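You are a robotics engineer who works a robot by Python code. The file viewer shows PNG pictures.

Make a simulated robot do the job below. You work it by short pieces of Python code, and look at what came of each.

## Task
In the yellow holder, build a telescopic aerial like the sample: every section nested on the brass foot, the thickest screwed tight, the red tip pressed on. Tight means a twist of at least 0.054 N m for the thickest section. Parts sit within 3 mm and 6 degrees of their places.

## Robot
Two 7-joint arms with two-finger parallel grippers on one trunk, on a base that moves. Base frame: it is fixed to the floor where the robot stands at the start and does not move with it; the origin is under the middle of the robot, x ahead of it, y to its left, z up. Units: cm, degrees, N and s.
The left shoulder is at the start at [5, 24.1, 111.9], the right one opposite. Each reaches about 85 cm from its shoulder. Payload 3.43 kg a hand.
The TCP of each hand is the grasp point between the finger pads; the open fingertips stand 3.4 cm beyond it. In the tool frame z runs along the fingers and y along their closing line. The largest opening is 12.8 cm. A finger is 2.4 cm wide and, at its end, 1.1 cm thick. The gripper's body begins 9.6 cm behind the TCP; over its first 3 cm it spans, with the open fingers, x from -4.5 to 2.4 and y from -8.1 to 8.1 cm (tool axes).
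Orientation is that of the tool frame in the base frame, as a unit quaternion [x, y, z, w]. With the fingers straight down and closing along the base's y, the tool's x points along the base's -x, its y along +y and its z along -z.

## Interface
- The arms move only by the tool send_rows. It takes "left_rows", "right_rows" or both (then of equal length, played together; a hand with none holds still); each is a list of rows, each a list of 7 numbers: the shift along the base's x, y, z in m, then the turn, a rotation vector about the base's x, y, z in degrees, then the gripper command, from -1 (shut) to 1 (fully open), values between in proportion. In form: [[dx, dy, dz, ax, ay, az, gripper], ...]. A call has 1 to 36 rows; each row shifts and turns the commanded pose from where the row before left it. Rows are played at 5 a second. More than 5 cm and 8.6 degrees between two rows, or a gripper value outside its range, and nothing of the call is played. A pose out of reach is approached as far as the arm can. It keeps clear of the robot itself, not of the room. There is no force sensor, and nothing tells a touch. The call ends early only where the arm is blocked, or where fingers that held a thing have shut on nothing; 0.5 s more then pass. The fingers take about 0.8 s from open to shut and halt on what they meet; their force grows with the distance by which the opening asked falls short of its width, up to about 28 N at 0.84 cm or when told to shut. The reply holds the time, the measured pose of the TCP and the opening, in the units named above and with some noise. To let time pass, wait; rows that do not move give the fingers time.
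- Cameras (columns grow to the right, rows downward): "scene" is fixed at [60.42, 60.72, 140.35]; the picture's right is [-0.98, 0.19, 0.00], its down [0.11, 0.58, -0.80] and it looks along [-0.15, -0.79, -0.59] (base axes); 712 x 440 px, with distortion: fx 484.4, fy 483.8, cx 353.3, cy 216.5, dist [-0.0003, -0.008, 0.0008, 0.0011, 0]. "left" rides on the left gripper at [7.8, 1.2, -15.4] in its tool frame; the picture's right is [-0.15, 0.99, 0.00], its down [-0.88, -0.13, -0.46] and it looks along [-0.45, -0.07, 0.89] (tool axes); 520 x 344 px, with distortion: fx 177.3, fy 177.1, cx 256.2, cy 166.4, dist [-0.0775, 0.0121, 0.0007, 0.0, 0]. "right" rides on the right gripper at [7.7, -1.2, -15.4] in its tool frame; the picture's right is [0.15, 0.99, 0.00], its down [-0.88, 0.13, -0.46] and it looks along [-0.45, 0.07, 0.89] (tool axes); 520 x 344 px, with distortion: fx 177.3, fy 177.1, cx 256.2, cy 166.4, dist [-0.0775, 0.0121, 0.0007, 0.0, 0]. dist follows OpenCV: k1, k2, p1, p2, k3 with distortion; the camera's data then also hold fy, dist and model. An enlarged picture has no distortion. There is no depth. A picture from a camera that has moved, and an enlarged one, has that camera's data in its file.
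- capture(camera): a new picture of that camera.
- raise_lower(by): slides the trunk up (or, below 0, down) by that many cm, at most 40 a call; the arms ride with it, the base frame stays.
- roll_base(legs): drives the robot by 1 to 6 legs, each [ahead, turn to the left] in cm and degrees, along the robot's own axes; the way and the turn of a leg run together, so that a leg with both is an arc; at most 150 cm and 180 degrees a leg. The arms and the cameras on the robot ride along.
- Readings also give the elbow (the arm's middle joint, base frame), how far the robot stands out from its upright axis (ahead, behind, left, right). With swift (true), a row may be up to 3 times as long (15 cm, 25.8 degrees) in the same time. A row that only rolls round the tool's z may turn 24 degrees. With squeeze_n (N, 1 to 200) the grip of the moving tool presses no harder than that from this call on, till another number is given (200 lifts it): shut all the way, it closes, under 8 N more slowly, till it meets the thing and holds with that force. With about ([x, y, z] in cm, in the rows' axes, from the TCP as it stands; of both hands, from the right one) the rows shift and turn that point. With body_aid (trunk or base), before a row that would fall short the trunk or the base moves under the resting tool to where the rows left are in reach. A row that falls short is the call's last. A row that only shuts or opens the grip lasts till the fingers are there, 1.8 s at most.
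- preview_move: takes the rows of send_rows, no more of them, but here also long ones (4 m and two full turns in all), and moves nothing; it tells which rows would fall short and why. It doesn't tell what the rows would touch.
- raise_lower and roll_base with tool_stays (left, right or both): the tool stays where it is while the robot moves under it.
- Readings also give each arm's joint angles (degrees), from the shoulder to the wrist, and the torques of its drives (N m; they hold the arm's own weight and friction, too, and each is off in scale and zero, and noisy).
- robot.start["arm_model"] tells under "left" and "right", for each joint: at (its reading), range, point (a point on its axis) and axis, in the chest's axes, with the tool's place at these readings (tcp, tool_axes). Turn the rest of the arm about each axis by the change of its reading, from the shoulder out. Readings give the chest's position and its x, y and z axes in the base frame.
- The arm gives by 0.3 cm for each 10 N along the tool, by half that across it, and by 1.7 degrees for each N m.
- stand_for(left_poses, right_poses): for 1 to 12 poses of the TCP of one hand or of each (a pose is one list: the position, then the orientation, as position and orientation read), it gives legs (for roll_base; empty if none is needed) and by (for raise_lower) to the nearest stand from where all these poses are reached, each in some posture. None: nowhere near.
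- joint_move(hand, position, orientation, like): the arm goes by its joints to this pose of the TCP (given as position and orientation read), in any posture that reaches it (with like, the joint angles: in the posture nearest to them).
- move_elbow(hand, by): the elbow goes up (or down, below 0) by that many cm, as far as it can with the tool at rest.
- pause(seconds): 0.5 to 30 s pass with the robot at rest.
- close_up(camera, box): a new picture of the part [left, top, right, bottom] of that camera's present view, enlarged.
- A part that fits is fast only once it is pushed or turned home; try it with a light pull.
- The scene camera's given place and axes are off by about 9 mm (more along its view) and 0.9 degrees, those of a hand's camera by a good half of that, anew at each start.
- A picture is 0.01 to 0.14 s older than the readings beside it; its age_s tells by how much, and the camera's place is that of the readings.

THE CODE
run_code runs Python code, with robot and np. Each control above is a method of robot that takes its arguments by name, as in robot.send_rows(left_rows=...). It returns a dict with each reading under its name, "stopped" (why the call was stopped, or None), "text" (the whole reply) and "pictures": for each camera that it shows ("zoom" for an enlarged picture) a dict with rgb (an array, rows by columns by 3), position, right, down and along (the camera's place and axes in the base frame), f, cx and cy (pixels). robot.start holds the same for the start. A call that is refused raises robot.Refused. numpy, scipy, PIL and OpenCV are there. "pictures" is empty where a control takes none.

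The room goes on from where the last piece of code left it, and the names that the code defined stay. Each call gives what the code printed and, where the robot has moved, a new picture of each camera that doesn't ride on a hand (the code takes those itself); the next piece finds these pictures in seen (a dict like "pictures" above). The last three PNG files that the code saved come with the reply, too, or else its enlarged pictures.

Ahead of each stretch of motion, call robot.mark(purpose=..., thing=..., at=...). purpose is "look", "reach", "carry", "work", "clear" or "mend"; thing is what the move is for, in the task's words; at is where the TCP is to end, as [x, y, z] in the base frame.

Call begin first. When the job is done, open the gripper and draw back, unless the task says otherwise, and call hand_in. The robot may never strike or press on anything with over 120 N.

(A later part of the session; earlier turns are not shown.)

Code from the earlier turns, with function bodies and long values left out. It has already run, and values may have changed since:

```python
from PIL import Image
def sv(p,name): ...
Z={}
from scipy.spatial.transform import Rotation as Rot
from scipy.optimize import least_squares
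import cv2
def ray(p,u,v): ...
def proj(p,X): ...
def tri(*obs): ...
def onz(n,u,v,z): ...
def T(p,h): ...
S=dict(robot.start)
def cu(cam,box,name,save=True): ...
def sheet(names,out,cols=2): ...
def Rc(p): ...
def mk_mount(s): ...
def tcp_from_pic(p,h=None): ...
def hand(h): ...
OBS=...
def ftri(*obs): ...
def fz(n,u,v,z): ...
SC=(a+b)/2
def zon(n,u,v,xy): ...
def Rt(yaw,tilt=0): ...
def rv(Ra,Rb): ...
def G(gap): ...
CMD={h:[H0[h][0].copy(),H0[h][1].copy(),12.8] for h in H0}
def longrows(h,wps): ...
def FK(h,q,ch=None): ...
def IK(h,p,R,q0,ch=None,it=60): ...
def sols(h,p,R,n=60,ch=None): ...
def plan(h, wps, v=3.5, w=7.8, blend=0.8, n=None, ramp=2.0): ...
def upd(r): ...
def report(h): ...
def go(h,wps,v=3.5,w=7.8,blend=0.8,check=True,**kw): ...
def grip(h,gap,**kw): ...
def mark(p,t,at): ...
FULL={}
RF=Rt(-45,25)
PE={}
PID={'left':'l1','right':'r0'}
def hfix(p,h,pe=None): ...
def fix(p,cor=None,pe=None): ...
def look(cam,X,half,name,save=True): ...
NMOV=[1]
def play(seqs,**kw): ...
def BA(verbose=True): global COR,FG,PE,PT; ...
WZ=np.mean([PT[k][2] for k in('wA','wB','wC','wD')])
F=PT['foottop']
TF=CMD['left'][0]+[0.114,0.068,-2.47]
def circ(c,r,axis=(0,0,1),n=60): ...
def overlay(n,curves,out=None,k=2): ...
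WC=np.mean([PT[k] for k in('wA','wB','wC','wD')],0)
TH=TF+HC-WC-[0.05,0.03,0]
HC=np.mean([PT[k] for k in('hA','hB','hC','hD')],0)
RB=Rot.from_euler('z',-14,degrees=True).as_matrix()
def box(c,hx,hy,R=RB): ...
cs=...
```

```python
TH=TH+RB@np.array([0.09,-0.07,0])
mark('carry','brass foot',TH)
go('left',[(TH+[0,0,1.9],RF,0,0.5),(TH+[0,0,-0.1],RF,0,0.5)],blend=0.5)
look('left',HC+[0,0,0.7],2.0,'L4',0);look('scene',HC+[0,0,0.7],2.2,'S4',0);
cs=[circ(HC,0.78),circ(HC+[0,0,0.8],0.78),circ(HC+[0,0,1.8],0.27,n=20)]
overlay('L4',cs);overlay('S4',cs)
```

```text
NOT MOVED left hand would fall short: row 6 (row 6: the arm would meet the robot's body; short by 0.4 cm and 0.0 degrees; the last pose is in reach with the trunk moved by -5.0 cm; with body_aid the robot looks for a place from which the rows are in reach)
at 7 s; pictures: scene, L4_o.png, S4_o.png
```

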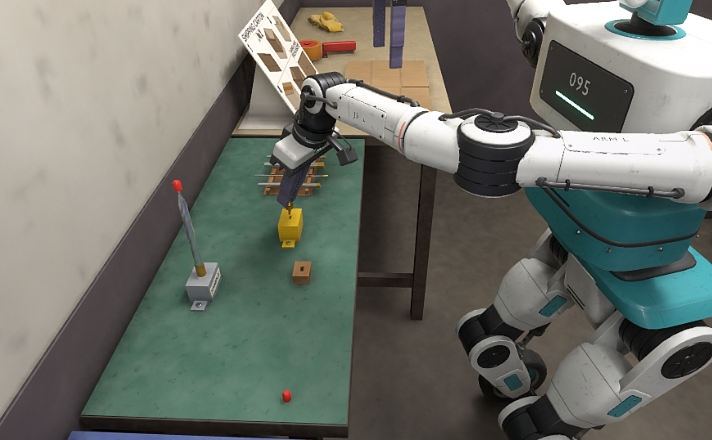

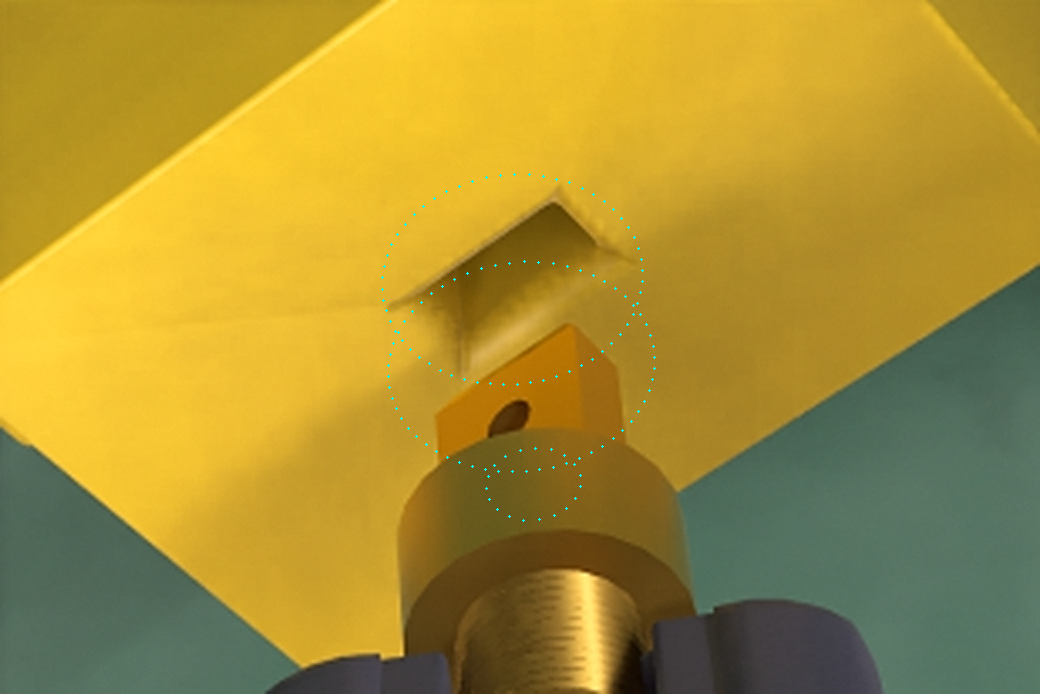

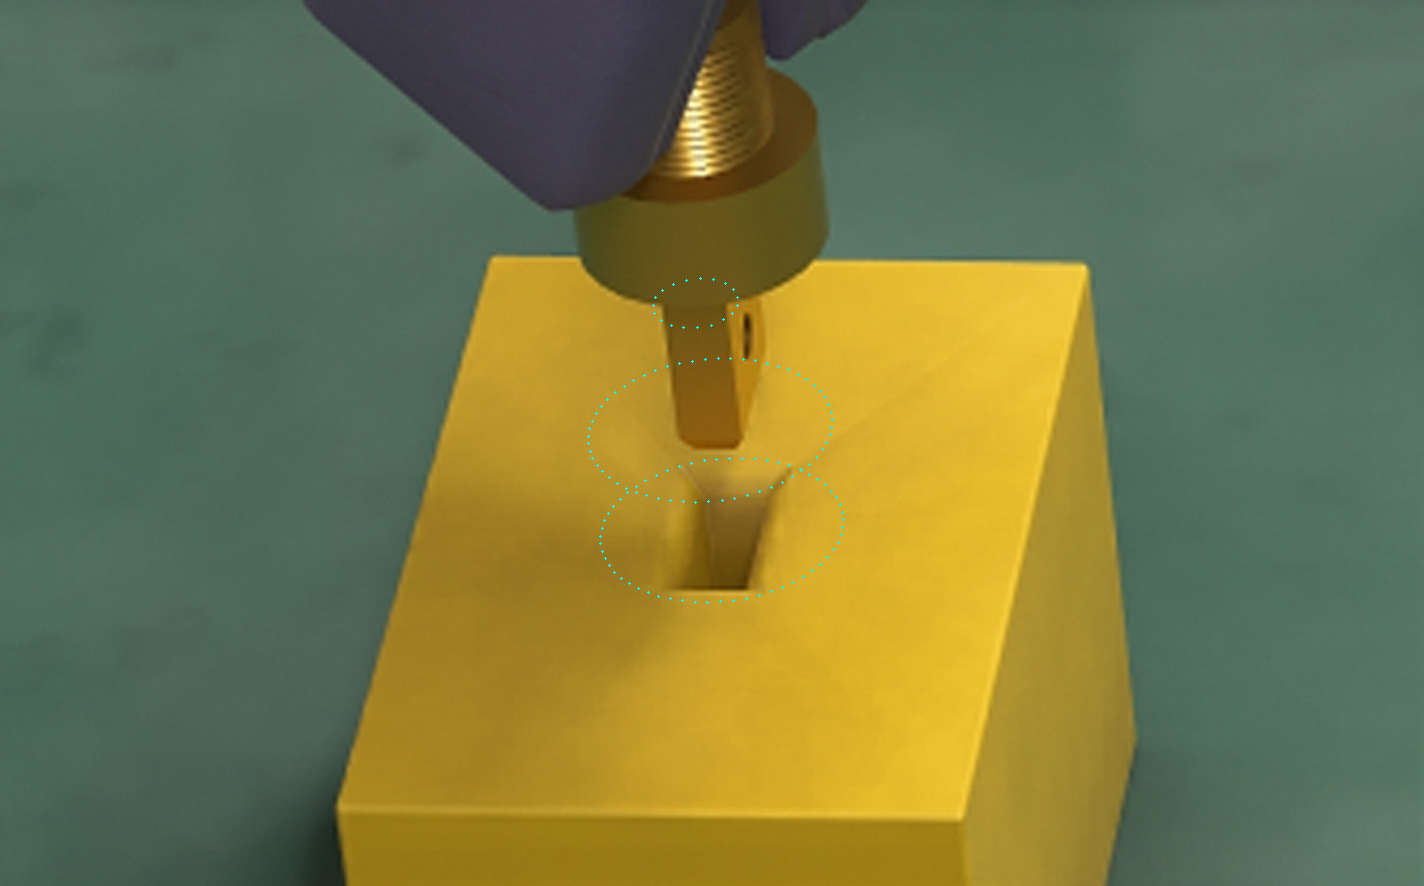

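```python
mark('carry','brass foot',TH)
r=robot.raise_lower(by=-3,tool_stays='left');upd(r);print(r['text'])
NMOV[0]+=1;PID['left']='l%d'%NMOV[0];PID['right']='r%d'%NMOV[0]
CMD['right'][0]=CMD['right'][0]+[0,0,-3]
report('left');report('right')
look('left',HC+[0,0,1.0],4.0,'L4');look('scene',HC+[0,0,1.4],2.2,'S4');
```

```text
time: 8.4
left_position: [57.36, -19.1, 88.94]
left_orientation: [0.373, 0.902, -0.081, 0.2]
left_finger_gap: 0.94
left_joint angles: [92.1, -17.3, -90.3, 43.5, 84.6, -67.0, 17.3]
left_joint torques: [15.44, 0.69, 3.73, -0.5, -0.08, 0.44, 0.14]
left_elbow: [33.77, 12.96, 109.71]
right_position: [33.56, -38.15, 106.98]
right_orientation: [0.001, 1.0, 0.0, 0.0]
right_finger_gap: 12.8
right_joint angles: [-5.0, 115.0, 30.9, 109.4, -57.3, 103.1, -148.7]
right_joint torques: [7.28, 7.53, 5.13, -1.68, -0.15, -0.08, 0.25]
right_elbow: [8.01, -51.94, 122.59]
trunk travel left (down, up): [-26.0, 14.1]
robot x, y, heading: [-0.18, -0.15, -0.1]
stands out: [60.7, 28.0, 30.5, 59.0]
chest position: [-0.01, 0.02, 108.99]
chest axes: [[1.0, 0.0, 0.0], [0.0, 1.0, 0.0], [0.0, 0.0, 1.0]]
left t=8.4 stopped None cmd [ 57.54 -19.12  89.01] cam-cmd [-0.15 -0.03  0.09] [ 0.26 -0.12  0.01] read-cmd [-0.18  0.02 -0.07] gap 0.94
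   q [92.1, -17.3, -90.3, 43.5, 84.6, -67.0, 17.3] tau [15.44, 0.69, 3.73, -0.5, -0.08, 0.44, 0.14] chest [-0.01, 0.02, 108.99]
right t=8.4 stopped None cmd [ 33.61 -38.14 107.03] cam-cmd [-0.03  0.11  0.04] [-0.04 -0.06  0.06] read-cmd [-0.05 -0.01 -0.05] gap 12.8
   q [-5.0, 115.0, 30.9, 109.4, -57.3, 103.1, -148.7] tau [7.28, 7.53, 5.13, -1.68, -0.15, -0.08, 0.25] chest [-0.01, 0.02, 108.99]
at 8 s; pictures: scene, L4.png, S4.png
```

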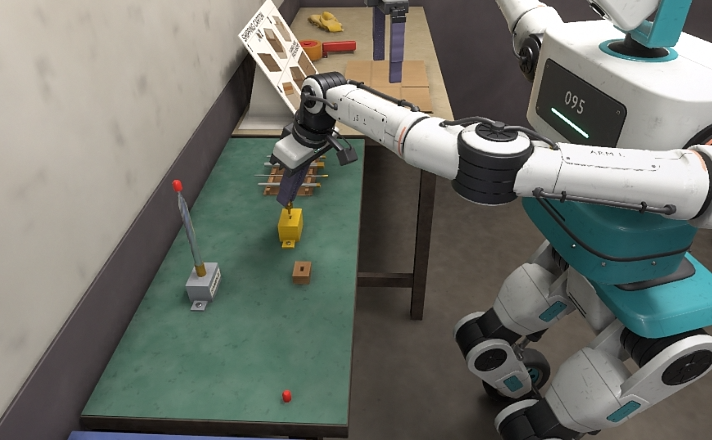

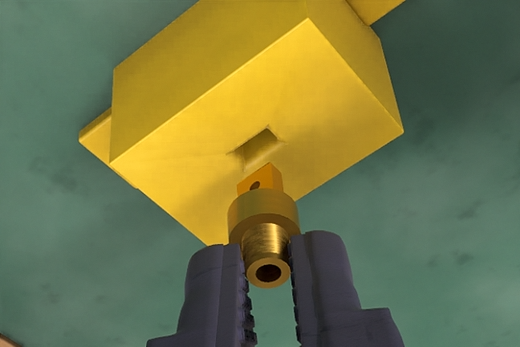

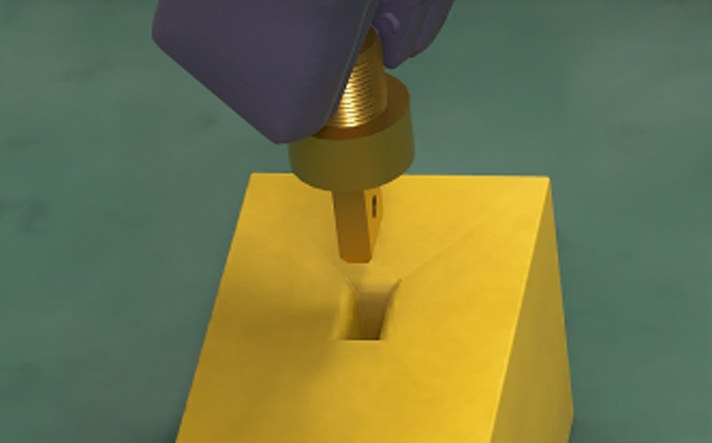

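```python
CH=np.array([0,0,108.85])
def pnp(n,obs,sig=1.0):
    p=Z[n];h=p['cam'];i=p['pid'][h]
    def res(x):
        q=fix(p,None,{i:x});return np.r_[np.concatenate([(proj(q,PT[k] if isinstance(k,str) else k)-uv)/sig for k,uv in obs]),x/np.array([.1,.1,.1,.002,.002,.002])]
    s=least_squares(res,np.zeros(6),x_scale='jac');PE[i]=s.x;t,R=hfix(p,h)
    print('pnp',n,s.fun[:-6].round(1),'true-cmd',(t-CMD[h][0]).round(3),rv(CMD[h][1],R).round(2));return t,R
pnp('L4',[('hB',(110,163)),('hD',(307,18)),('hC',(403,132))])
D=[]
for o in[(('L4',270,162),('S4',368,263)),(('L4',237,185),('S4',380,225))]:
    X,e=ftri(*o);print(RB.T@(X-HC),e);D.append(RB.T@(X-HC))
off=np.mean(D,0)-[-0.19,0,0];print(off)
if np.abs(off[:2]).max()<0.2:
    TH=CMD['left'][0]-RB@np.array([off[0],off[1],0])+[0,0,-2.5]
    mark('carry','brass foot',TH)
    go('left',[(TH+[0,0,1.9],RF,0,0.5),(TH+[0,0,-0.08],RF,0,0.5)],blend=0.5)
    look('left',HC+[0,0,0.7],2.0,'L5',0);look('scene',HC+[0,0,0.7],2.2,'S5',0);
    cs=[circ(HC,0.78),circ(HC+[0,0,0.8],0.78),circ(HC+[0,0,1.8],0.27,n=20)]
    overlay('L5',cs);overlay('S5',cs)
```

```text
pnp L4 [ 0.3  0.8 -0.  -0.5 -0.2 -0.2] true-cmd [-0.121 -0.034  0.111] [ 0.23 -0.11  0.04]
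[-0.195  0.473  1.093] [0.002 0.002]
[-0.151 -0.558  0.987] [0.05 0.05]
[ 0.017 -0.043  1.04 ]
left t=10.0 stopped None cmd [ 57.54 -19.08  86.43] cam-cmd [-0.05 -0.07  0.22] [ 0.22 -0.08  0.05] read-cmd [-0.04 -0.06  0.3 ] gap 0.94
   q [89.4, -17.3, -91.2, 43.4, 83.0, -65.0, 17.5] tau [13.32, 0.08, 3.03, -0.1, -0.1, 0.15, 0.15] chest [-0.03, 0.02, 108.99]
at 10 s; pictures: scene, L5_o.png, S5_o.png
```

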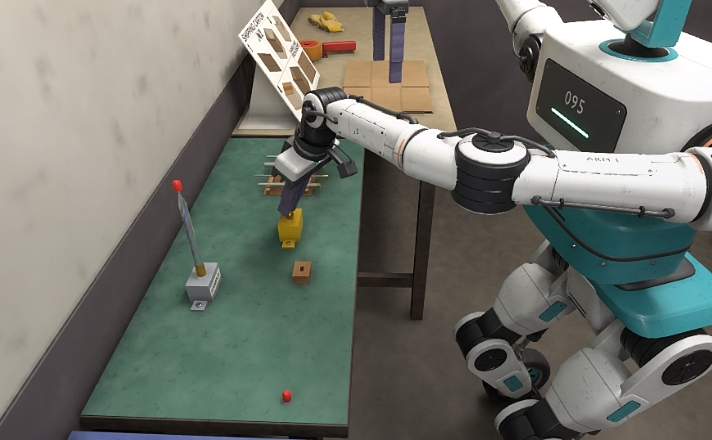

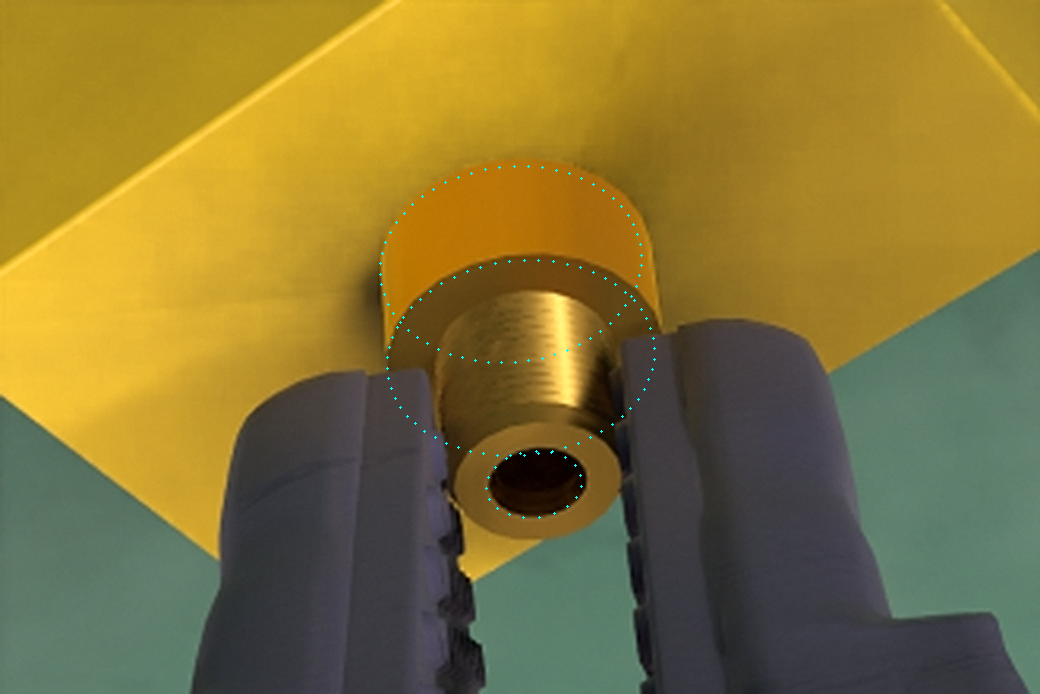

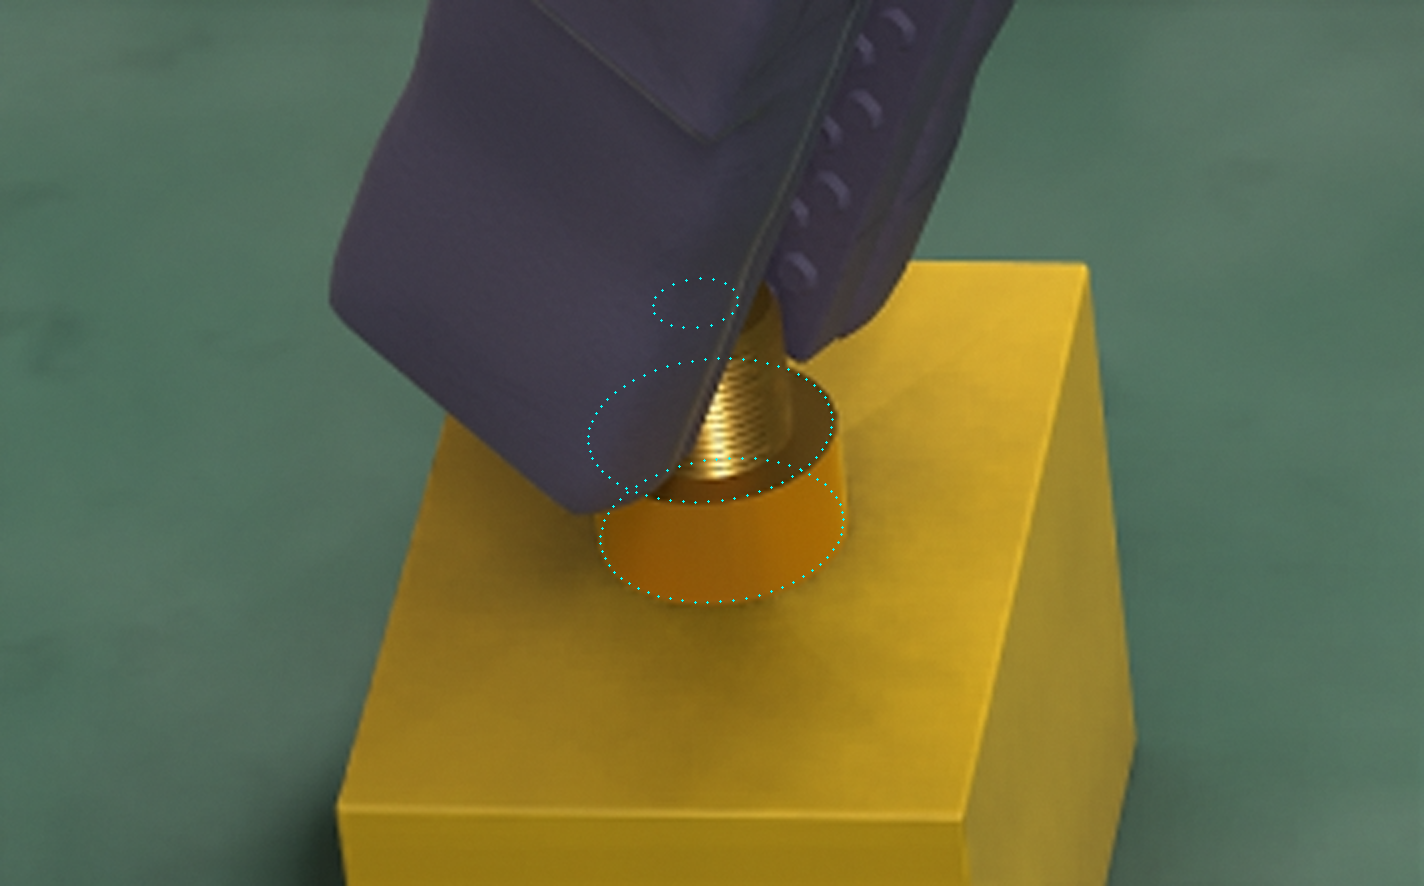

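```python
WL=np.array([50,0,102.]);RW=Rt(-22,45)
mark('clear','brass foot',WL)
p0=CMD['left'][0].copy()
first=[(p0+[0,0,0.15],RF,3.4),(p0+[0,0,0.2],RF,3.4),(p0+[0,0,0.3],RF,3.4)]
def cont(h,first,wps,**kw):
    old=CMD[h];CMD[h]=list(first[-1]);s=plan(h,wps,**kw);CMD[h]=old;return first+s
def run(h,s,**kw):
    t=robot.preview_move(**{h+'_rows':longrows(h,s)})['text']
    if 'every row' not in t: print('NOT MOVED',t);return None
    return play({h:s},**kw)
s=cont('left',first,[(p0+[0,0,4],RF,3.4,2.0),(WL,RW,3.4)])
run('left',s)
look('left',HC+[0,0,1],4.0,'L6');look('scene',HC+[0,0,0.7],2.2,'S6');sv(FULL['left'],'full.png')
print(proj(fix(FULL['left']),[HC+[0,0,z] for z in(2,18,20,25)]))
```

```text
left t=13.3 stopped None cmd [ 50.   0. 102.] cam-cmd [ 0.02 -0.1   0.09] [-0.   -0.12  0.03] read-cmd [ 0.04  0.05 -0.06] gap 3.48
   q [107.5, 26.7, -89.2, 115.8, 65.2, -74.9, 73.0] tau [13.1, -0.02, 6.05, -2.13, -0.54, 0.07, 0.15] chest [-0.01, 0.02, 108.94]
[[187.879 116.913]
 [186.    188.613]
 [185.871 199.109]
 [185.71  226.896]]
at 13 s; pictures: scene, L6.png, S6.png, full.png
```

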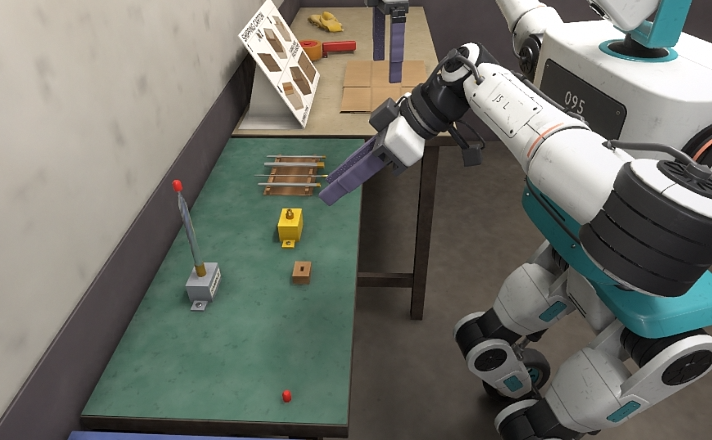

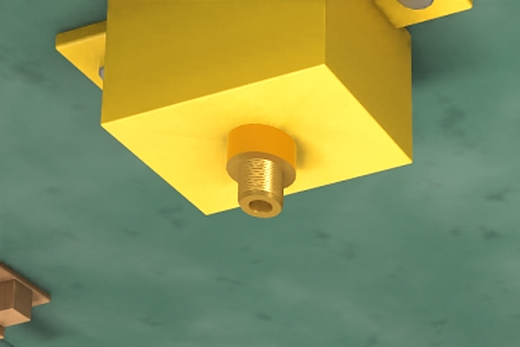

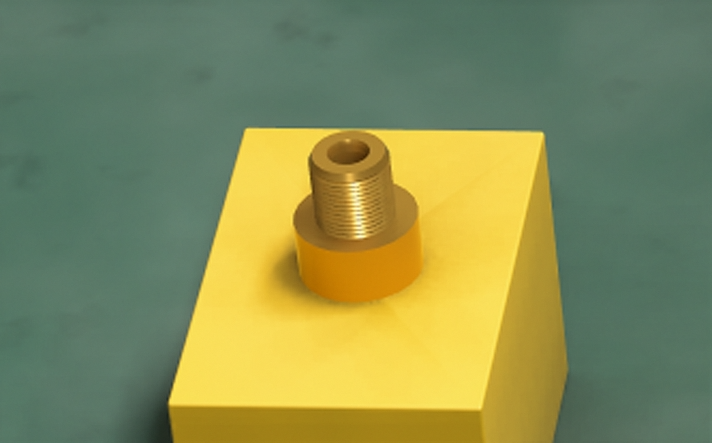

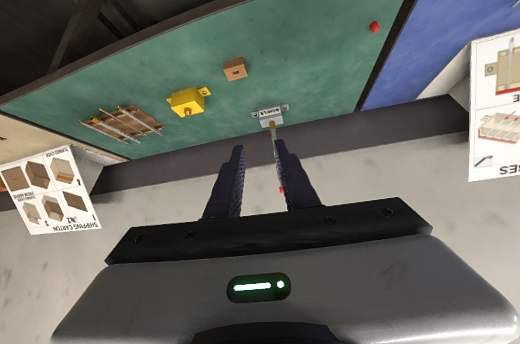

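```python
for k,uv in dict(hB=(101,124),hD=(325,63),hC=(413,162),hA=(206,215)).items(): OBS[k].append(('L6',*uv))
OBS['ft']=[('L6',260.5,206),('S6',348.5,152.5)]
look('left',PT['redtop'],2.5,'L6r');look('left',[SC[0],SC[1],100],3,'L6s');look('left',[56,-41,80],9,'L6k')
for n,ks in[('L6r',['redtop']),('L6k',['s1b','s2b','s3b','s4b','s1t'])]:
    for k in ks: print(n,k,proj(fix(n),PT[k]))
```

```text
L6r redtop [254.479 177.64 ]
L6k s1b [118.45   73.128]
L6k s2b [ 12.761 132.966]
L6k s3b [222.468  73.372]
L6k s4b [ 79.649 118.314]
L6k s1t [410.781 231.743]
at 13 s; pictures: L6r.png, L6s.png, L6k.png
```

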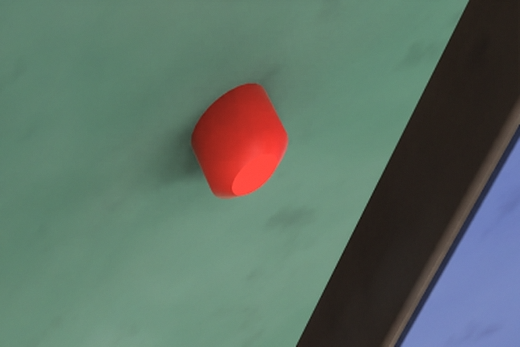

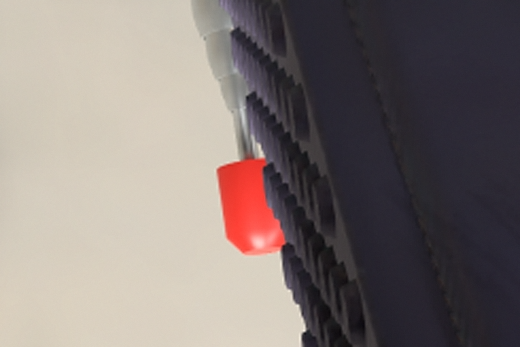

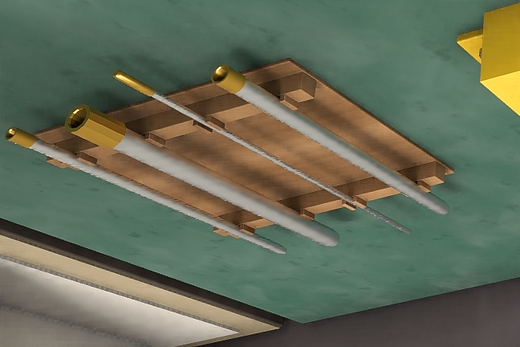

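```python
OBS['redtop'].append(('L6r',253,175))
for k,uv in dict(s1b=(114,74),s2b=(11,133),s3b=(220,74),s4b=(77,118),s1t=(409,232)).items(): OBS[k].append(('L6k',*uv))
OBS['plate']=[('L6k',290,58),('rack',464,348)]
OBS['stop']=[('L6s',261,252),('samp_top',288,77)]
BA()
HC=np.mean([PT[k] for k in('hA','hB','hC','hD')],0)
def simq(h,q,s):
    out=[]
    for p,R,g in s:
        q,e=IK(h,p,R,q);out.append(np.r_[q,e*100])
    return np.array(out)
q1,e=IK('right',[56,-39.5,90],Rt(-14),[90,45,-90,66,-87,89,-150]);print(q1)
old=CMD['right']
for yaw in(40,50,60):
    RH=Rt(yaw,90);c=np.array([HC[0],HC[1],0])-RH[:,2]*2.4
    CMD['right']=[np.array([56,-39.5,90.]),Rt(-14),0]
    s=plan('right',[(c+[0,0,109],RH,0),(c+[0,0,92],RH,0)])
    Q=simq('right',q1,s);print(yaw);print(Q[::3].round(0));print(Q[-1].round(0),FK('right',Q[-1][:7])[2][[3,5]].round(0))
CMD['right']=old
```

```text
cost 33.9 n 281 FG [1.175 6.505 3.408]
scene [ 0.355 -0.341  0.575] [-0.104 -0.303  0.985]
left [-0.503  0.198 -0.372] [ 0.248  0.116 -0.04 ]
right [ 0.084 -0.319 -0.261] [0.675 0.018 0.385]
l0 [ 0.003 -0.072  0.028] [0.006 0.017 0.01 ]
l1 [0.11  0.075 0.035] [-0.02  -0.044  0.03 ]
l2 [-0.047 -0.071 -0.   ] [-0.025  0.028  0.031]
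l3 [-0.049  0.056  0.008] [ 0.011 -0.011 -0.016]
l6 [ 0.102  0.034 -0.068] [-0.013  0.075 -0.009]
r0 [-0.055 -0.015 -0.016] [ 0.006  0.03  -0.024]
big [('s4t', 'L_rack', [2.9, 0.5]), ('f', 'L_f1', [0.7, -2.6])]
{'hA': [59.2, -23.06, 81.94], 'hB': [55.34, -22.08, 81.95], 'hC': [60.63, -17.27, 81.94], 'hD': [56.77, -16.3, 81.93], 'hBb': [55.33, -22.02, 77.96], 'wA': [58.22, -8.38, 79.93], 'wB': [55.35, -7.66, 79.93], 'wC': [59.18, -4.52, 79.94], 'wD': [56.29, -3.82, 79.93], 'wDb': [56.29, -3.82, 77.97], 'foottop': [57.28, -6.12, 81.74], 'bolt1': [59.0, -15.59, 78.77], 'c1': [54.76, 24.19, 77.95], 'c2': [34.47, -56.85, 77.96], 'redtop': [62.37, 18.6, 79.45], 's1b': [47.49, -37.45, 79.52], 's2b': [46.7, -46.29, 79.67], 's3b': [49.91, -33.47, 79.81], 's4b': [47.79, -41.95, 79.98], 's1t': [64.71, -41.71, 79.51], 's2t': [61.24, -49.9, 79.67], 's3t': [63.9, -36.91, 79.81], 's4t': [61.97, -45.41, 79.99], 'ft': [57.97, -19.64, 83.75], 'plate': [52.06, -32.13, 78.2], 'stop': [74.77, -6.42, 101.22]}
[  95.45    48.86   -90.225   65.44   -88.342   95.014 -149.349]
40
[[  96.   50.  -90.   69.  -89.   94. -149.    0.]
 [  96.   62.  -85.   91.  -91.   80. -147.    0.]
 [  94.   72.  -81.  107.  -95.   60. -149.    0.]
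 [  90.   78.  -80.  116. -100.   37. -154.    0.]
 [  85.   79.  -81.  118. -103.   11. -162.    0.]
 [  66.   76.  -75.  116. -107.   -5. -172.    0.]
 [  45.   71.  -67.  109. -118.  -14. -172.    0.]]
[  44.   70.  -67.  108. -119.  -15. -172.    0.] [[ 14. -53. 100.]
 [ 38. -36.  92.]]
50
[[  96.   50.  -90.   68.  -88.   94. -149.    0.]
 [  96.   62.  -85.   88.  -89.   80. -150.    0.]
 [  93.   71.  -80.  102.  -88.   62. -156.    0.]
 [  88.   77.  -78.  109.  -83.   41. -171.    0.]
 [  32.   54.   -7.  110.  -90.   50. -172.   36.]
 [  26.   31.    7.  107.  -90.   60. -172.   77.]
 [  16.   20.   12.  102.  -90.   63. -172.  109.]]
[  14.   16.   14.   98.  -90.   65. -172.  121.] [[ 14. -33.  81.]
 [ 41. -40.  92.]]
60
[[  96.   50.  -90.   68.  -88.   94. -149.    0.]
 [  95.   61.  -84.   85.  -87.   81. -153.    0.]
 [  92.   70.  -79.   97.  -83.   65. -163.    0.]
 [  63.   72.  -47.  103.  -79.   54. -172.   13.]
 [  36.   42.    1.  102.  -90.   71. -172.   47.]
 [  37.   22.   14.   97.  -90.   80. -172.   84.]
 [  28.   16.   18.   93.  -90.   82. -172.  111.]
 [  23.   13.   20.   87.  -90.   83. -172.  130.]]
[  23.   13.   20.   87.  -90.   83. -172.  130.] [[ 19. -32.  82.]
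 [ 45. -42.  92.]]
at 13 s; pictures: none, as the robot has not moved
```

```python
qB,e=IK('right',[56,-39.5,90],Rt(-14),[95,49,-90,65,92,-95,31]);print(qB)
old=CMD['right']
for yaw in(-14,0,15,30,50,65):
    RH=Rt(yaw,90);c=np.array([HC[0],HC[1],0])-RH[:,2]*2.4
    CMD['right']=[np.array([56,-39.5,90.]),Rt(-14),0]
    s=plan('right',[(c+[0,0,109],RH,0),(c+[0,0,92],RH,0),(c+[0,0,92]-RH[:,2]*4,RH,0),([56,-39.5,90],Rt(-14),0)])
    Q=simq('right',qB,s);print(yaw,len(s));print(Q[::4].round(0).astype(int));print(Q[-1].round(0),'maxstep',np.abs(np.diff(Q,axis=0)).max(0).round(0))
CMD['right']=old
```

```text
[ 95.357  48.864 -90.07   65.44   91.565 -95.06   30.651]
-14 31
[[  96   50  -90   70   91  -94   33    0]
 [ 101   59  -89  106   71  -83   61    0]
 [ 102   54  -92  126   37  -87   87    0]
 [  98   41 -102  129    3 -101  100    0]
 [  83   36 -115  122  -15 -104  111    0]
 [  87   49 -108  132    6  -94  106    0]
 [  99   61 -100  118   55  -75   77    0]
 [ 101   54  -99   80   91  -85   40    0]]
[100.  49. -99.  65.  97. -92.  30.   0.] maxstep [ 4.  6.  3. 12. 13.  7. 10.  0.]
0 32
[[  96   50  -90   69   91  -94   33    0]
 [  99   62  -88  104   75  -79   54    0]
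 [  99   64  -88  127   42  -73   76    0]
 [  91   57  -93  134    1  -78   92    0]
 [  75   53 -103  128  -26  -79  104    0]
 [  77   61 -103  135  -10  -76  101    0]
 [  94   68  -97  124   47  -67   75    0]
 [  99   59  -95   91   86  -81   44    0]]
[ 99.  49. -96.  65.  95. -93.  31.   0.] maxstep [ 5.  4.  3. 11. 15.  6.  8.  0.]
15 32
[[ 96  51 -90  69  91 -94  32   0]
 [ 98  64 -86 103  79 -75  46   0]
 [ 95  72 -84 125  50 -57  63   0]
 [ 83  70 -84 133   3 -49  87   0]
 [ 62  66 -89 127 -34 -49 106   0]
 [ 66  75 -90 133 -12 -48  97   0]
 [ 87  74 -89 122  54 -57  61   0]
 [ 94  60 -89  90  85 -82  40   0]]
[ 96.  49. -90.  65.  92. -95.  31.   0.] maxstep [ 6.  5.  1. 11. 18.  7. 10.  0.]
30 34
[[ 96  50 -90  69  91 -94  32   0]
 [ 97  65 -84  99  84 -74  38   0]
 [ 93  75 -82 119  69 -49  43   0]
 [ 82  78 -78 126  27 -23  66   0]
 [ 42  72 -57 122 -31 -17 103   0]
 [ 24  76 -48 123 -41 -17 113   0]
 [ 66  80 -73 123  50 -36  50   0]
 [ 79  68 -71 103  77 -72  38   0]
 [ 87  50 -75  69  83 -99  31   0]]
[  88.   48.  -76.   65.   83. -100.   30.    0.] maxstep [14.  6. 11. 10. 28.  9. 20.  0.]
50 36
[[ 96  50 -89  68  92 -94  31   0]
 [ 95  65 -83  94  91 -75  28   0]
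 [ 90  76 -78 108  95 -48  15   0]
 [ 78  78 -72 110 123 -21 -28   0]
 [ 44  70 -48 106 160 -20 -84   0]
 [ 19  66 -32 101 164 -26 -99   0]
 [ 64  82 -77 111 115 -16 -24   0]
 [ 80  75 -78 105  88 -52  21   0]
 [ 89  59 -81  83  88 -85  31   0]]
[ 92.  49. -84.  65.  88. -97.  31.   0.] maxstep [19.  6. 18.  8. 27. 10. 33.  0.]
65 38
[[ 95  50 -89  68  92 -94  30   0]
 [ 94  64 -82  89  95 -76  22   0]
 [ 87  73 -75  99 108 -54   0   0]
 [ 74  73 -66  97 138 -40 -43   0]
 [ 59  65 -54  89 160 -46 -80   0]
 [ 42  60 -50  82 164 -50 -98   0]
 [ 47  74 -57  93 153 -37 -72   0]
 [ 71  77 -73  99 110 -43 -10   0]
 [ 84  66 -77  90  92 -72  21   0]
 [ 91  50 -83  68  88 -96  30   0]]
[ 92.  49. -83.  65.  88. -98.  31.   0.] maxstep [ 7.  4.  5.  7. 12.  8. 17.  0.]
at 13 s; pictures: none, as the robot has not moved
```

```python
def sec(k):
    b,t=PT['s%db'%k],PT['s%dt'%k];L=np.linalg.norm(t-b);a=(t-b)/L;return b,a,L,np.degrees(np.arctan2(a[1],a[0]))
for k in(1,2,3,4): print(k,sec(k))
b,a,L,yw=sec(1);g1=b+a*9.0;RP=Rt(yw)
tgt=np.array([g1[0],g1[1],92.])
qB,e=IK('right',tgt,RP,[98,49,-95,65,95,-92,31]);print(qB)
mark('reach','thinnest section',[g1[0],g1[1],82.0])
try:
    r=robot.joint_move(hand='right',position=tgt.tolist(),orientation=Rot.from_matrix(RP).as_quat().tolist(),like=qB.tolist());upd(r);print(r['text'])
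    CMD['right']=[tgt,RP,12.8];NMOV[0]+=1;PID['right']='r%d'%NMOV[0];report('right')
except robot.Refused as ex: print('refused',ex)
```

```text
1 (array([ 47.49 , -37.451,  79.522]), array([ 0.971, -0.24 , -0.001]), np.float64(17.736171498189414), np.float64(-13.90908871700675))
2 (array([ 46.705, -46.292,  79.666]), array([ 0.971, -0.241,  0.   ]), np.float64(14.980233605132149), np.float64(-13.930177017300663))
3 (array([ 49.911, -33.47 ,  79.807]), array([ 0.971, -0.239,  0.   ]), np.float64(14.406986827578427), np.float64(-13.813692283851136))
4 (array([ 47.786, -41.949,  79.984]), array([ 0.971, -0.237,  0.   ]), np.float64(14.601404865960419), np.float64(-13.719312447538629))
[100.195  47.878 -94.976  63.626  94.971 -95.352  29.599]
time: 18.4
left_position: [50.04, 0.02, 101.93]
left_orientation: [0.176, 0.907, -0.072, 0.377]
left_finger_gap: 3.48
left_joint angles: [107.7, 26.6, -89.5, 115.8, 65.2, -74.7, 73.1]
left_joint torques: [12.31, 0.27, 5.78, -2.11, -0.62, 0.19, 0.11]
left_elbow: [32.38, 36.06, 117.68]
right_position: [56.18, -39.56, 91.99]
right_orientation: [0.12, 0.993, -0.002, 0.001]
right_finger_gap: 12.8
right_joint angles: [97.5, 48.0, -90.2, 63.9, 92.0, -97.0, 29.7]
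right_joint torques: [17.49, -0.52, 6.21, 0.24, -0.15, -0.13, 0.17]
right_elbow: [27.08, -45.73, 112.05]
trunk travel left (down, up): [-26.0, 14.1]
robot x, y, heading: [-0.18, -0.15, -0.1]
stands out: [61.0, 28.0, 41.6, 51.7]
chest position: [0.0, 0.02, 109.03]
chest axes: [[1.0, 0.0, -0.0001], [0.0, 1.0, 0.0], [0.0001, 0.0, 1.0]]
right t=18.4 stopped None cmd [ 56.23 -39.61  92.  ] cam-cmd [-0.03  0.06  0.05] [-0.13 -0.07  0.14] read-cmd [-0.05  0.05 -0.01] gap 12.8
   q [97.5, 48.0, -90.2, 63.9, 92.0, -97.0, 29.7] tau [17.49, -0.52, 6.21, 0.24, -0.15, -0.13, 0.17] chest [0.0, 0.02, 109.03]
at 18 s; pictures: scene
```

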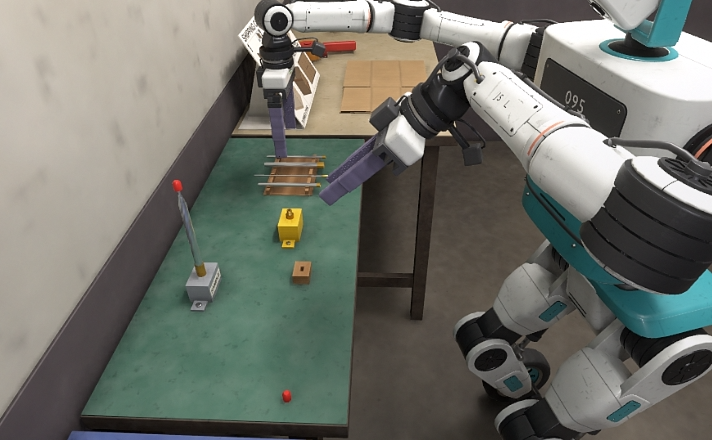

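```python
look('right',[49,-40,80],5.5,'R7a');look('right',[62,-43,80],5.5,'R7b');sv(FULL['right'],'full.png')
for n,ks in[('R7a',['s1b','s2b','s3b','s4b','plate']),('R7b',['s1t','s2t','s3t','s4t'])]:
    for k in ks: print(n,k,proj(fix(n),PT[k]))
```

```text
R7a s1b [332.07  121.492]
R7a s2b [ 65.964 125.077]
R7a s3b [453.638 187.398]
R7a s4b [198.894 146.492]
R7a plate [481.688 243.298]
R7b s1t [311.891 233.456]
R7b s2t [ 48.333 166.844]
R7b s3t [453.572 204.641]
R7b s4t [187.465 178.726]
at 18 s; pictures: R7a.png, R7b.png, full.png
```

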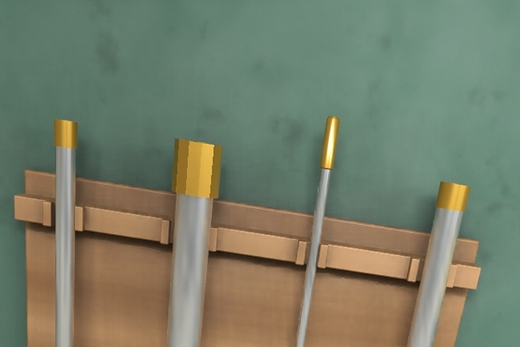

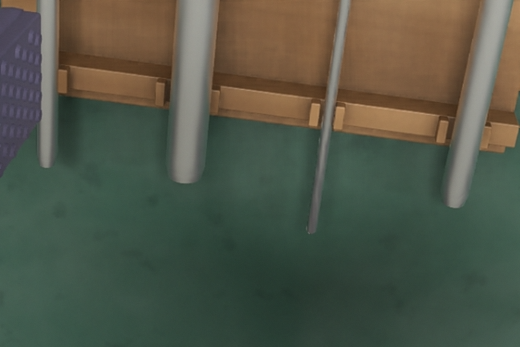

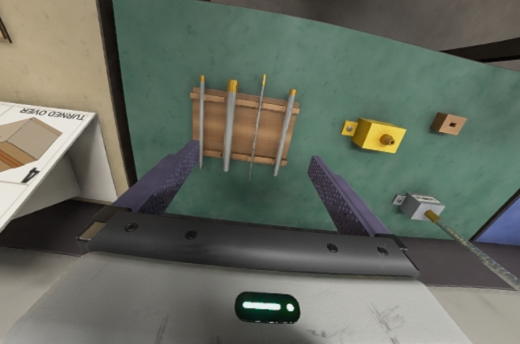

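```python
for k,uv in dict(s1b=(333,116),s2b=(66,121),s3b=(455,183),s4b=(199,142),plate=(480,241)).items(): OBS[k].append(('R7a',*uv))
for k,uv in dict(s1t=(311,231),s2t=(47,164),s3t=(454,202),s4t=(186,176)).items(): OBS[k].append(('R7b',*uv))
BA(False)
HC=np.mean([PT[k] for k in('hA','hB','hC','hD')],0)
t,R=hfix(Z['R7a'],'right');OFF={'right':t-CMD['right'][0]};print(OFF,rv(CMD['right'][1],R),PT['plate'],HC,PT['ft'])
b,a,L,yw=sec(1);print(b,L,yw);g1=b+a*9.0
TZ=PT['plate'][2]+0.35+3.4
T1=np.array([g1[0],g1[1],TZ])-OFF['right']*0.7
assert np.abs(OFF['right']).max()<0.25
mark('reach','thinnest section',T1)
go('right',[(T1+[0,0,6.0],RP,2.2,1.4),(T1+[0,0,3.0],RP,2.2,1.4),(T1,RP,2.0,1.4)],blend=0.6)
look('right',g1,3,'R8');look('scene',g1,4,'S8');
```

```text
cost 35.8 n 305 FG [1.175 6.5   3.406]
scene [ 0.349 -0.343  0.59 ] [-0.103 -0.29   1.029]
left [-0.496  0.189 -0.364] [ 0.224  0.096 -0.02 ]
right [ 0.084 -0.327 -0.241] [0.651 0.018 0.389]
l0 [-0.014 -0.068  0.029] [0.015 0.013 0.002]
l1 [0.098 0.073 0.047] [-0.018 -0.045  0.024]
l2 [-0.055 -0.077  0.007] [-0.025  0.028  0.03 ]
l3 [-0.067  0.052  0.012] [ 0.01  -0.01  -0.017]
l6 [ 0.085  0.032 -0.061] [-0.016  0.081 -0.015]
r0 [-0.09   0.001 -0.017] [ 0.006  0.029 -0.052]
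r7 [ 0.084 -0.009 -0.026] [ 0.003 -0.004  0.02 ]
big [('s4t', 'L_rack', [2.6, 0.5]), ('f', 'L_f1', [0.9, -2.5])]
{'right': array([0.051, 0.052, 0.026])} [-0.123 -0.077  0.159] [ 52.054 -32.203  78.158] [ 57.966 -19.679  81.953] [ 57.951 -19.647  83.763]
[ 47.453 -37.429  79.539] 17.747670095268624 -14.010294356375054
right t=20.4 stopped None cmd [ 56.15 -39.64  81.89] cam-cmd [-0.08  0.19  0.02] [-0.15  0.1   0.16] read-cmd [-0.    0.01 -0.08] gap 2.18
   q [86.9, 48.8, -91.5, 65.2, 89.7, -85.8, 30.2] tau [16.66, 0.31, 6.16, -0.11, -0.18, 0.01, 0.15] chest [0.09, 0.13, 109.1]
at 20 s; pictures: scene, R8.png, S8.png
```

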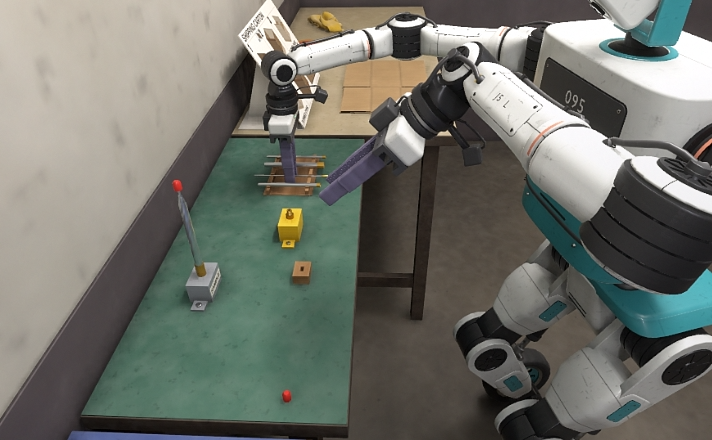

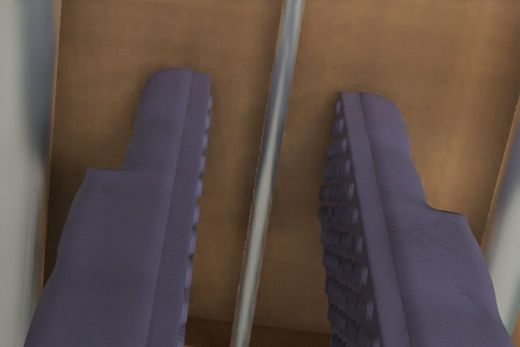

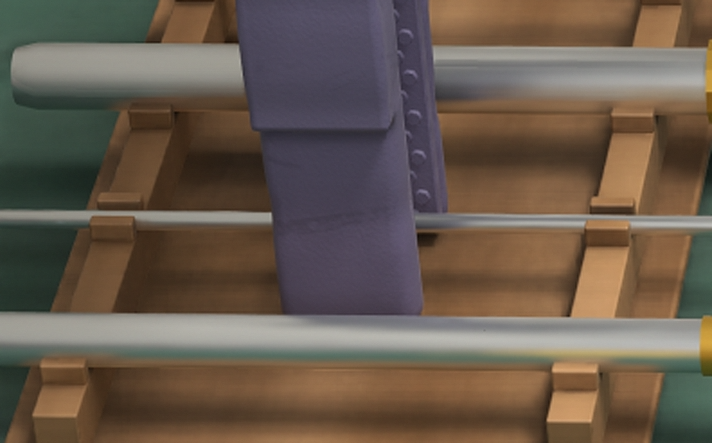

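```python
grip('right',0,squeeze_n=16)
RH=Rt(0,90);FT=PT['ft'].copy()
E1=np.array([9.0,0,2.38])
P1=FT+[0,0,0.7]-RH@E1
if 0.1<S['right_finger_gap']<0.45:
    mark('carry','thinnest section',P1-[0,0,1.8])
    go('right',[(T1+[0,0,2.5],RP,0,1.5),(T1+[0,1,6.5],Rt(-13,6),0),(P1+[0,-1,3],RH,0),(P1,RH,0,1.5)])
    look('right',FT+[0,0,0.6],1.8,'R9');look('scene',FT+[0,0,0.6],2.0,'S9');look('left',FT+[0,0,0.6],2.5,'L9')
```

```text
right t=22.3 stopped None cmd [ 56.15 -39.64  81.89] cam-cmd [-0.07  0.17  0.  ] [-0.15  0.06  0.15] read-cmd [ 0.01 -0.02 -0.09] gap 0.22
   q [86.8, 48.8, -91.4, 65.1, 89.6, -85.7, 30.2] tau [16.97, 0.49, 5.9, 0.07, -0.05, -0.05, 0.24] chest [0.08, 0.13, 109.09]
right t=26.4 stopped None cmd [ 55.57 -19.65  93.46] cam-cmd [-0.02  0.09 -0.11] [-0.1   0.2   0.09] read-cmd [ 0.02 -0.    0.08] gap 0.22
   q [69.4, 52.6, -100.4, 125.7, -29.3, -77.8, 104.0] tau [12.53, 1.75, 6.2, 1.78, -1.53, -0.23, 0.18] chest [0.04, -0.03, 108.92]
at 26 s; pictures: scene, R9.png, S9.png, L9.png
```

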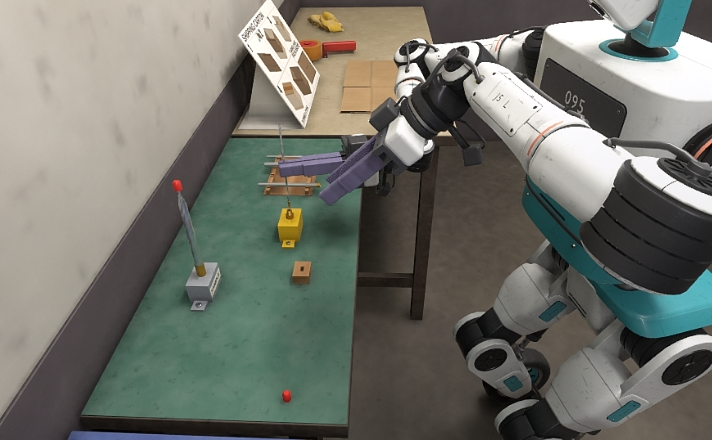

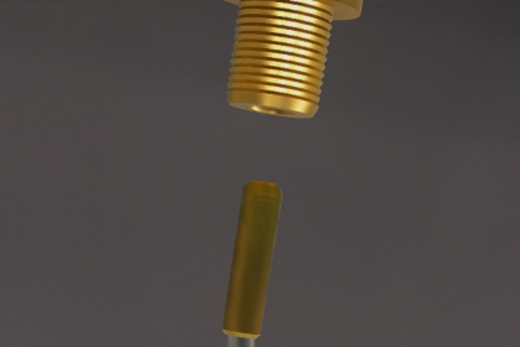

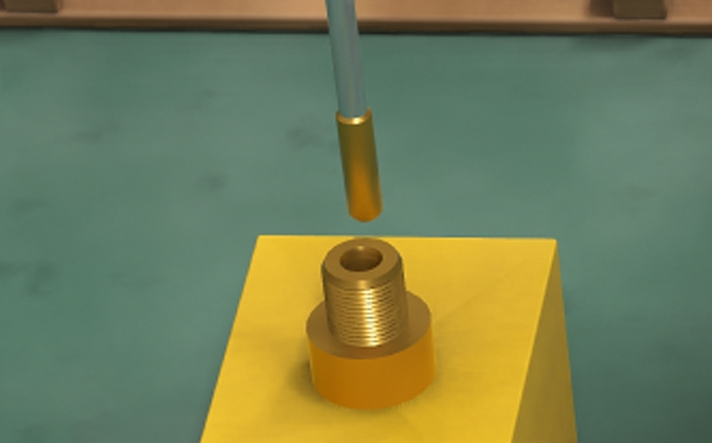

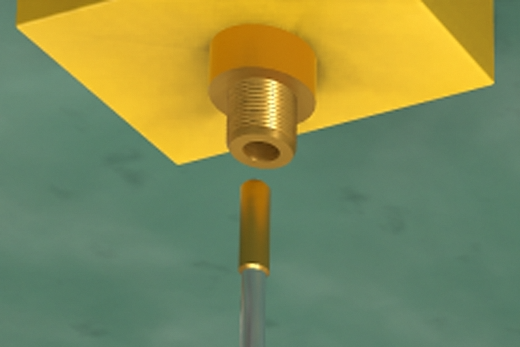

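```python
pnp('R9',[('ft',(271.5,110.5))])
A,e=ftri(('R9',271.5,110.5),('S9',361.5,259),('L9',261,152));print(A,e)
B,e=ftri(('R9',264,183),('S9',365.5,211),('L9',255.5,186));print(B,e,B-A)
top=B+[0,0,17.75]
look('scene',top,2.0,'S9t');look('left',top,2.5,'L9t')
print(proj(fix('S9t'),top),proj(fix('L9t'),top))
```

```text
pnp R9 [-0.   0.1] true-cmd [-0.008  0.064 -0.046] [-0.1   0.2   0.09]
[ 57.972 -19.651  83.789] [0.029 0.029 0.052]
[ 57.849 -19.623  84.51 ] [0.038 0.023 0.04 ] [-0.123  0.028  0.722]
[355.817 221.253] [257.67  175.134]
at 26 s; pictures: S9t.png, L9t.png
```

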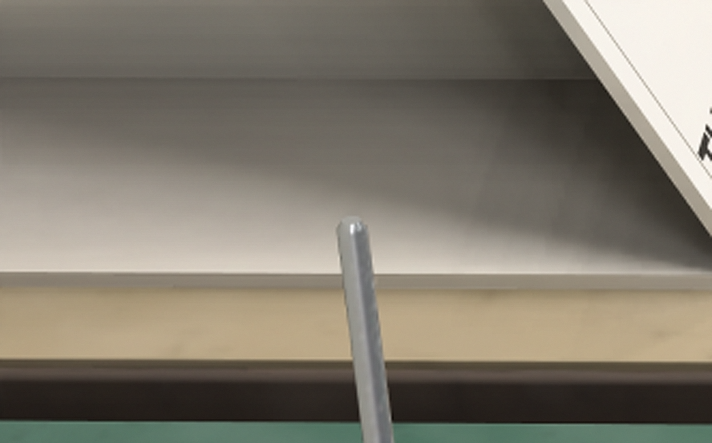

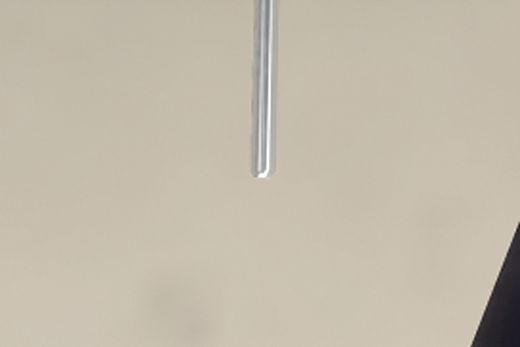

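```python
def force(h,tau0,q=None):
    # rough end force from the change of the drive torques
    t,R,P,A=FK(h,S[h+'_joint angles']);J=np.cross(A,t+R[:,2]*2.4-P)/100
    return -np.linalg.lstsq(J,np.array(S[h+'_joint torques'])-tau0,rcond=None)[0]
tau0=np.array(S['right_joint torques'])
P1m=CMD['right'][0]-(B-A)+[0,0.01,0]
mark('carry','thinnest section',P1m-[0,0,0.9])
go('right',[(P1m+[0,0,0.35],RH,0,0.35),(P1m-[0,0,0.9],RH,0,0.3)],blend=0.5)
print(force('right',tau0))
look('right',FT+[0,0,0.6],1.8,'R10');look('scene',FT+[0,0,0.6],2.0,'S10');
```

```text
right t=28.2 stopped None cmd [ 55.69 -19.67  91.84] cam-cmd [ 0.01  0.04 -0.06] [-0.01  0.17  0.07] read-cmd [ 0.07 -0.01 -0.02] gap 0.22
   q [67.3, 51.9, -100.9, 123.6, -31.8, -77.3, 105.6] tau [12.24, 1.17, 5.94, 1.67, -1.56, -0.39, 0.24] chest [0.04, -0.03, 108.92]
[-0.721 -0.722  0.664]
at 28 s; pictures: scene, R10.png, S10.png
```

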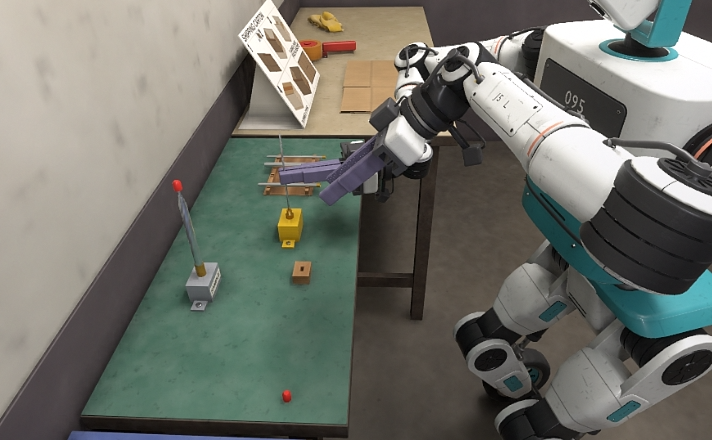

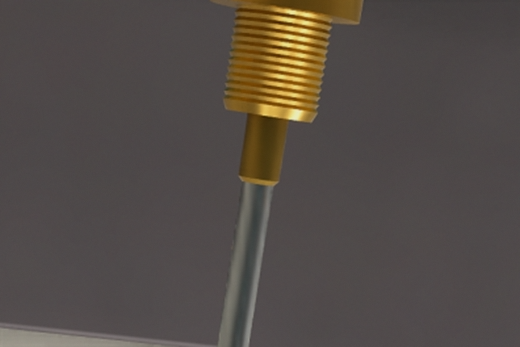

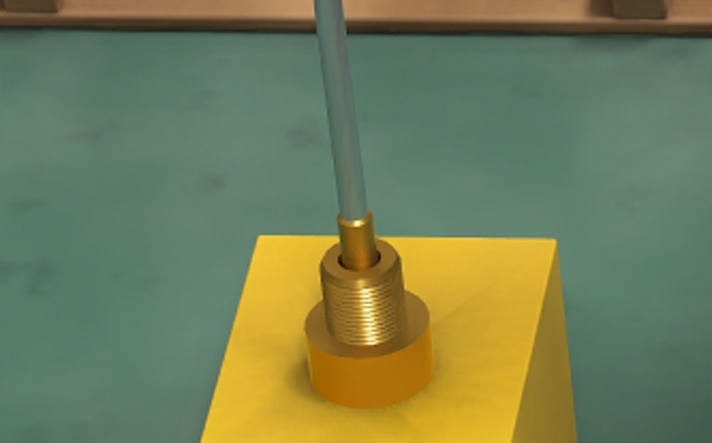

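```python
tau0=np.array(S['right_joint torques'])
tg=CMD['right'][0]+[-0.03,0,-0.35]
mark('work','thinnest section',tg)
go('right',[(tg,RH,0,0.15)],blend=0.3)
print(force('right',tau0))
look('right',FT+[0,0,0.6],1.8,'R11');look('scene',FT+[0,0,0.6],2.0,'S11');
```

```text
right t=29.3 stopped None cmd [ 55.66 -19.67  91.49] cam-cmd [-0.    0.09  0.26] [ 0.   -0.19  0.12] read-cmd [-0.02  0.05  0.31] gap 0.22
   q [67.0, 51.8, -100.9, 123.4, -32.4, -77.4, 105.8] tau [9.83, 1.06, 4.2, 1.08, -0.3, -0.06, 0.24] chest [0.01, -0.02, 108.92]
[-1.012 -0.331  4.664]
at 29 s; pictures: scene, R11.png, S11.png
```

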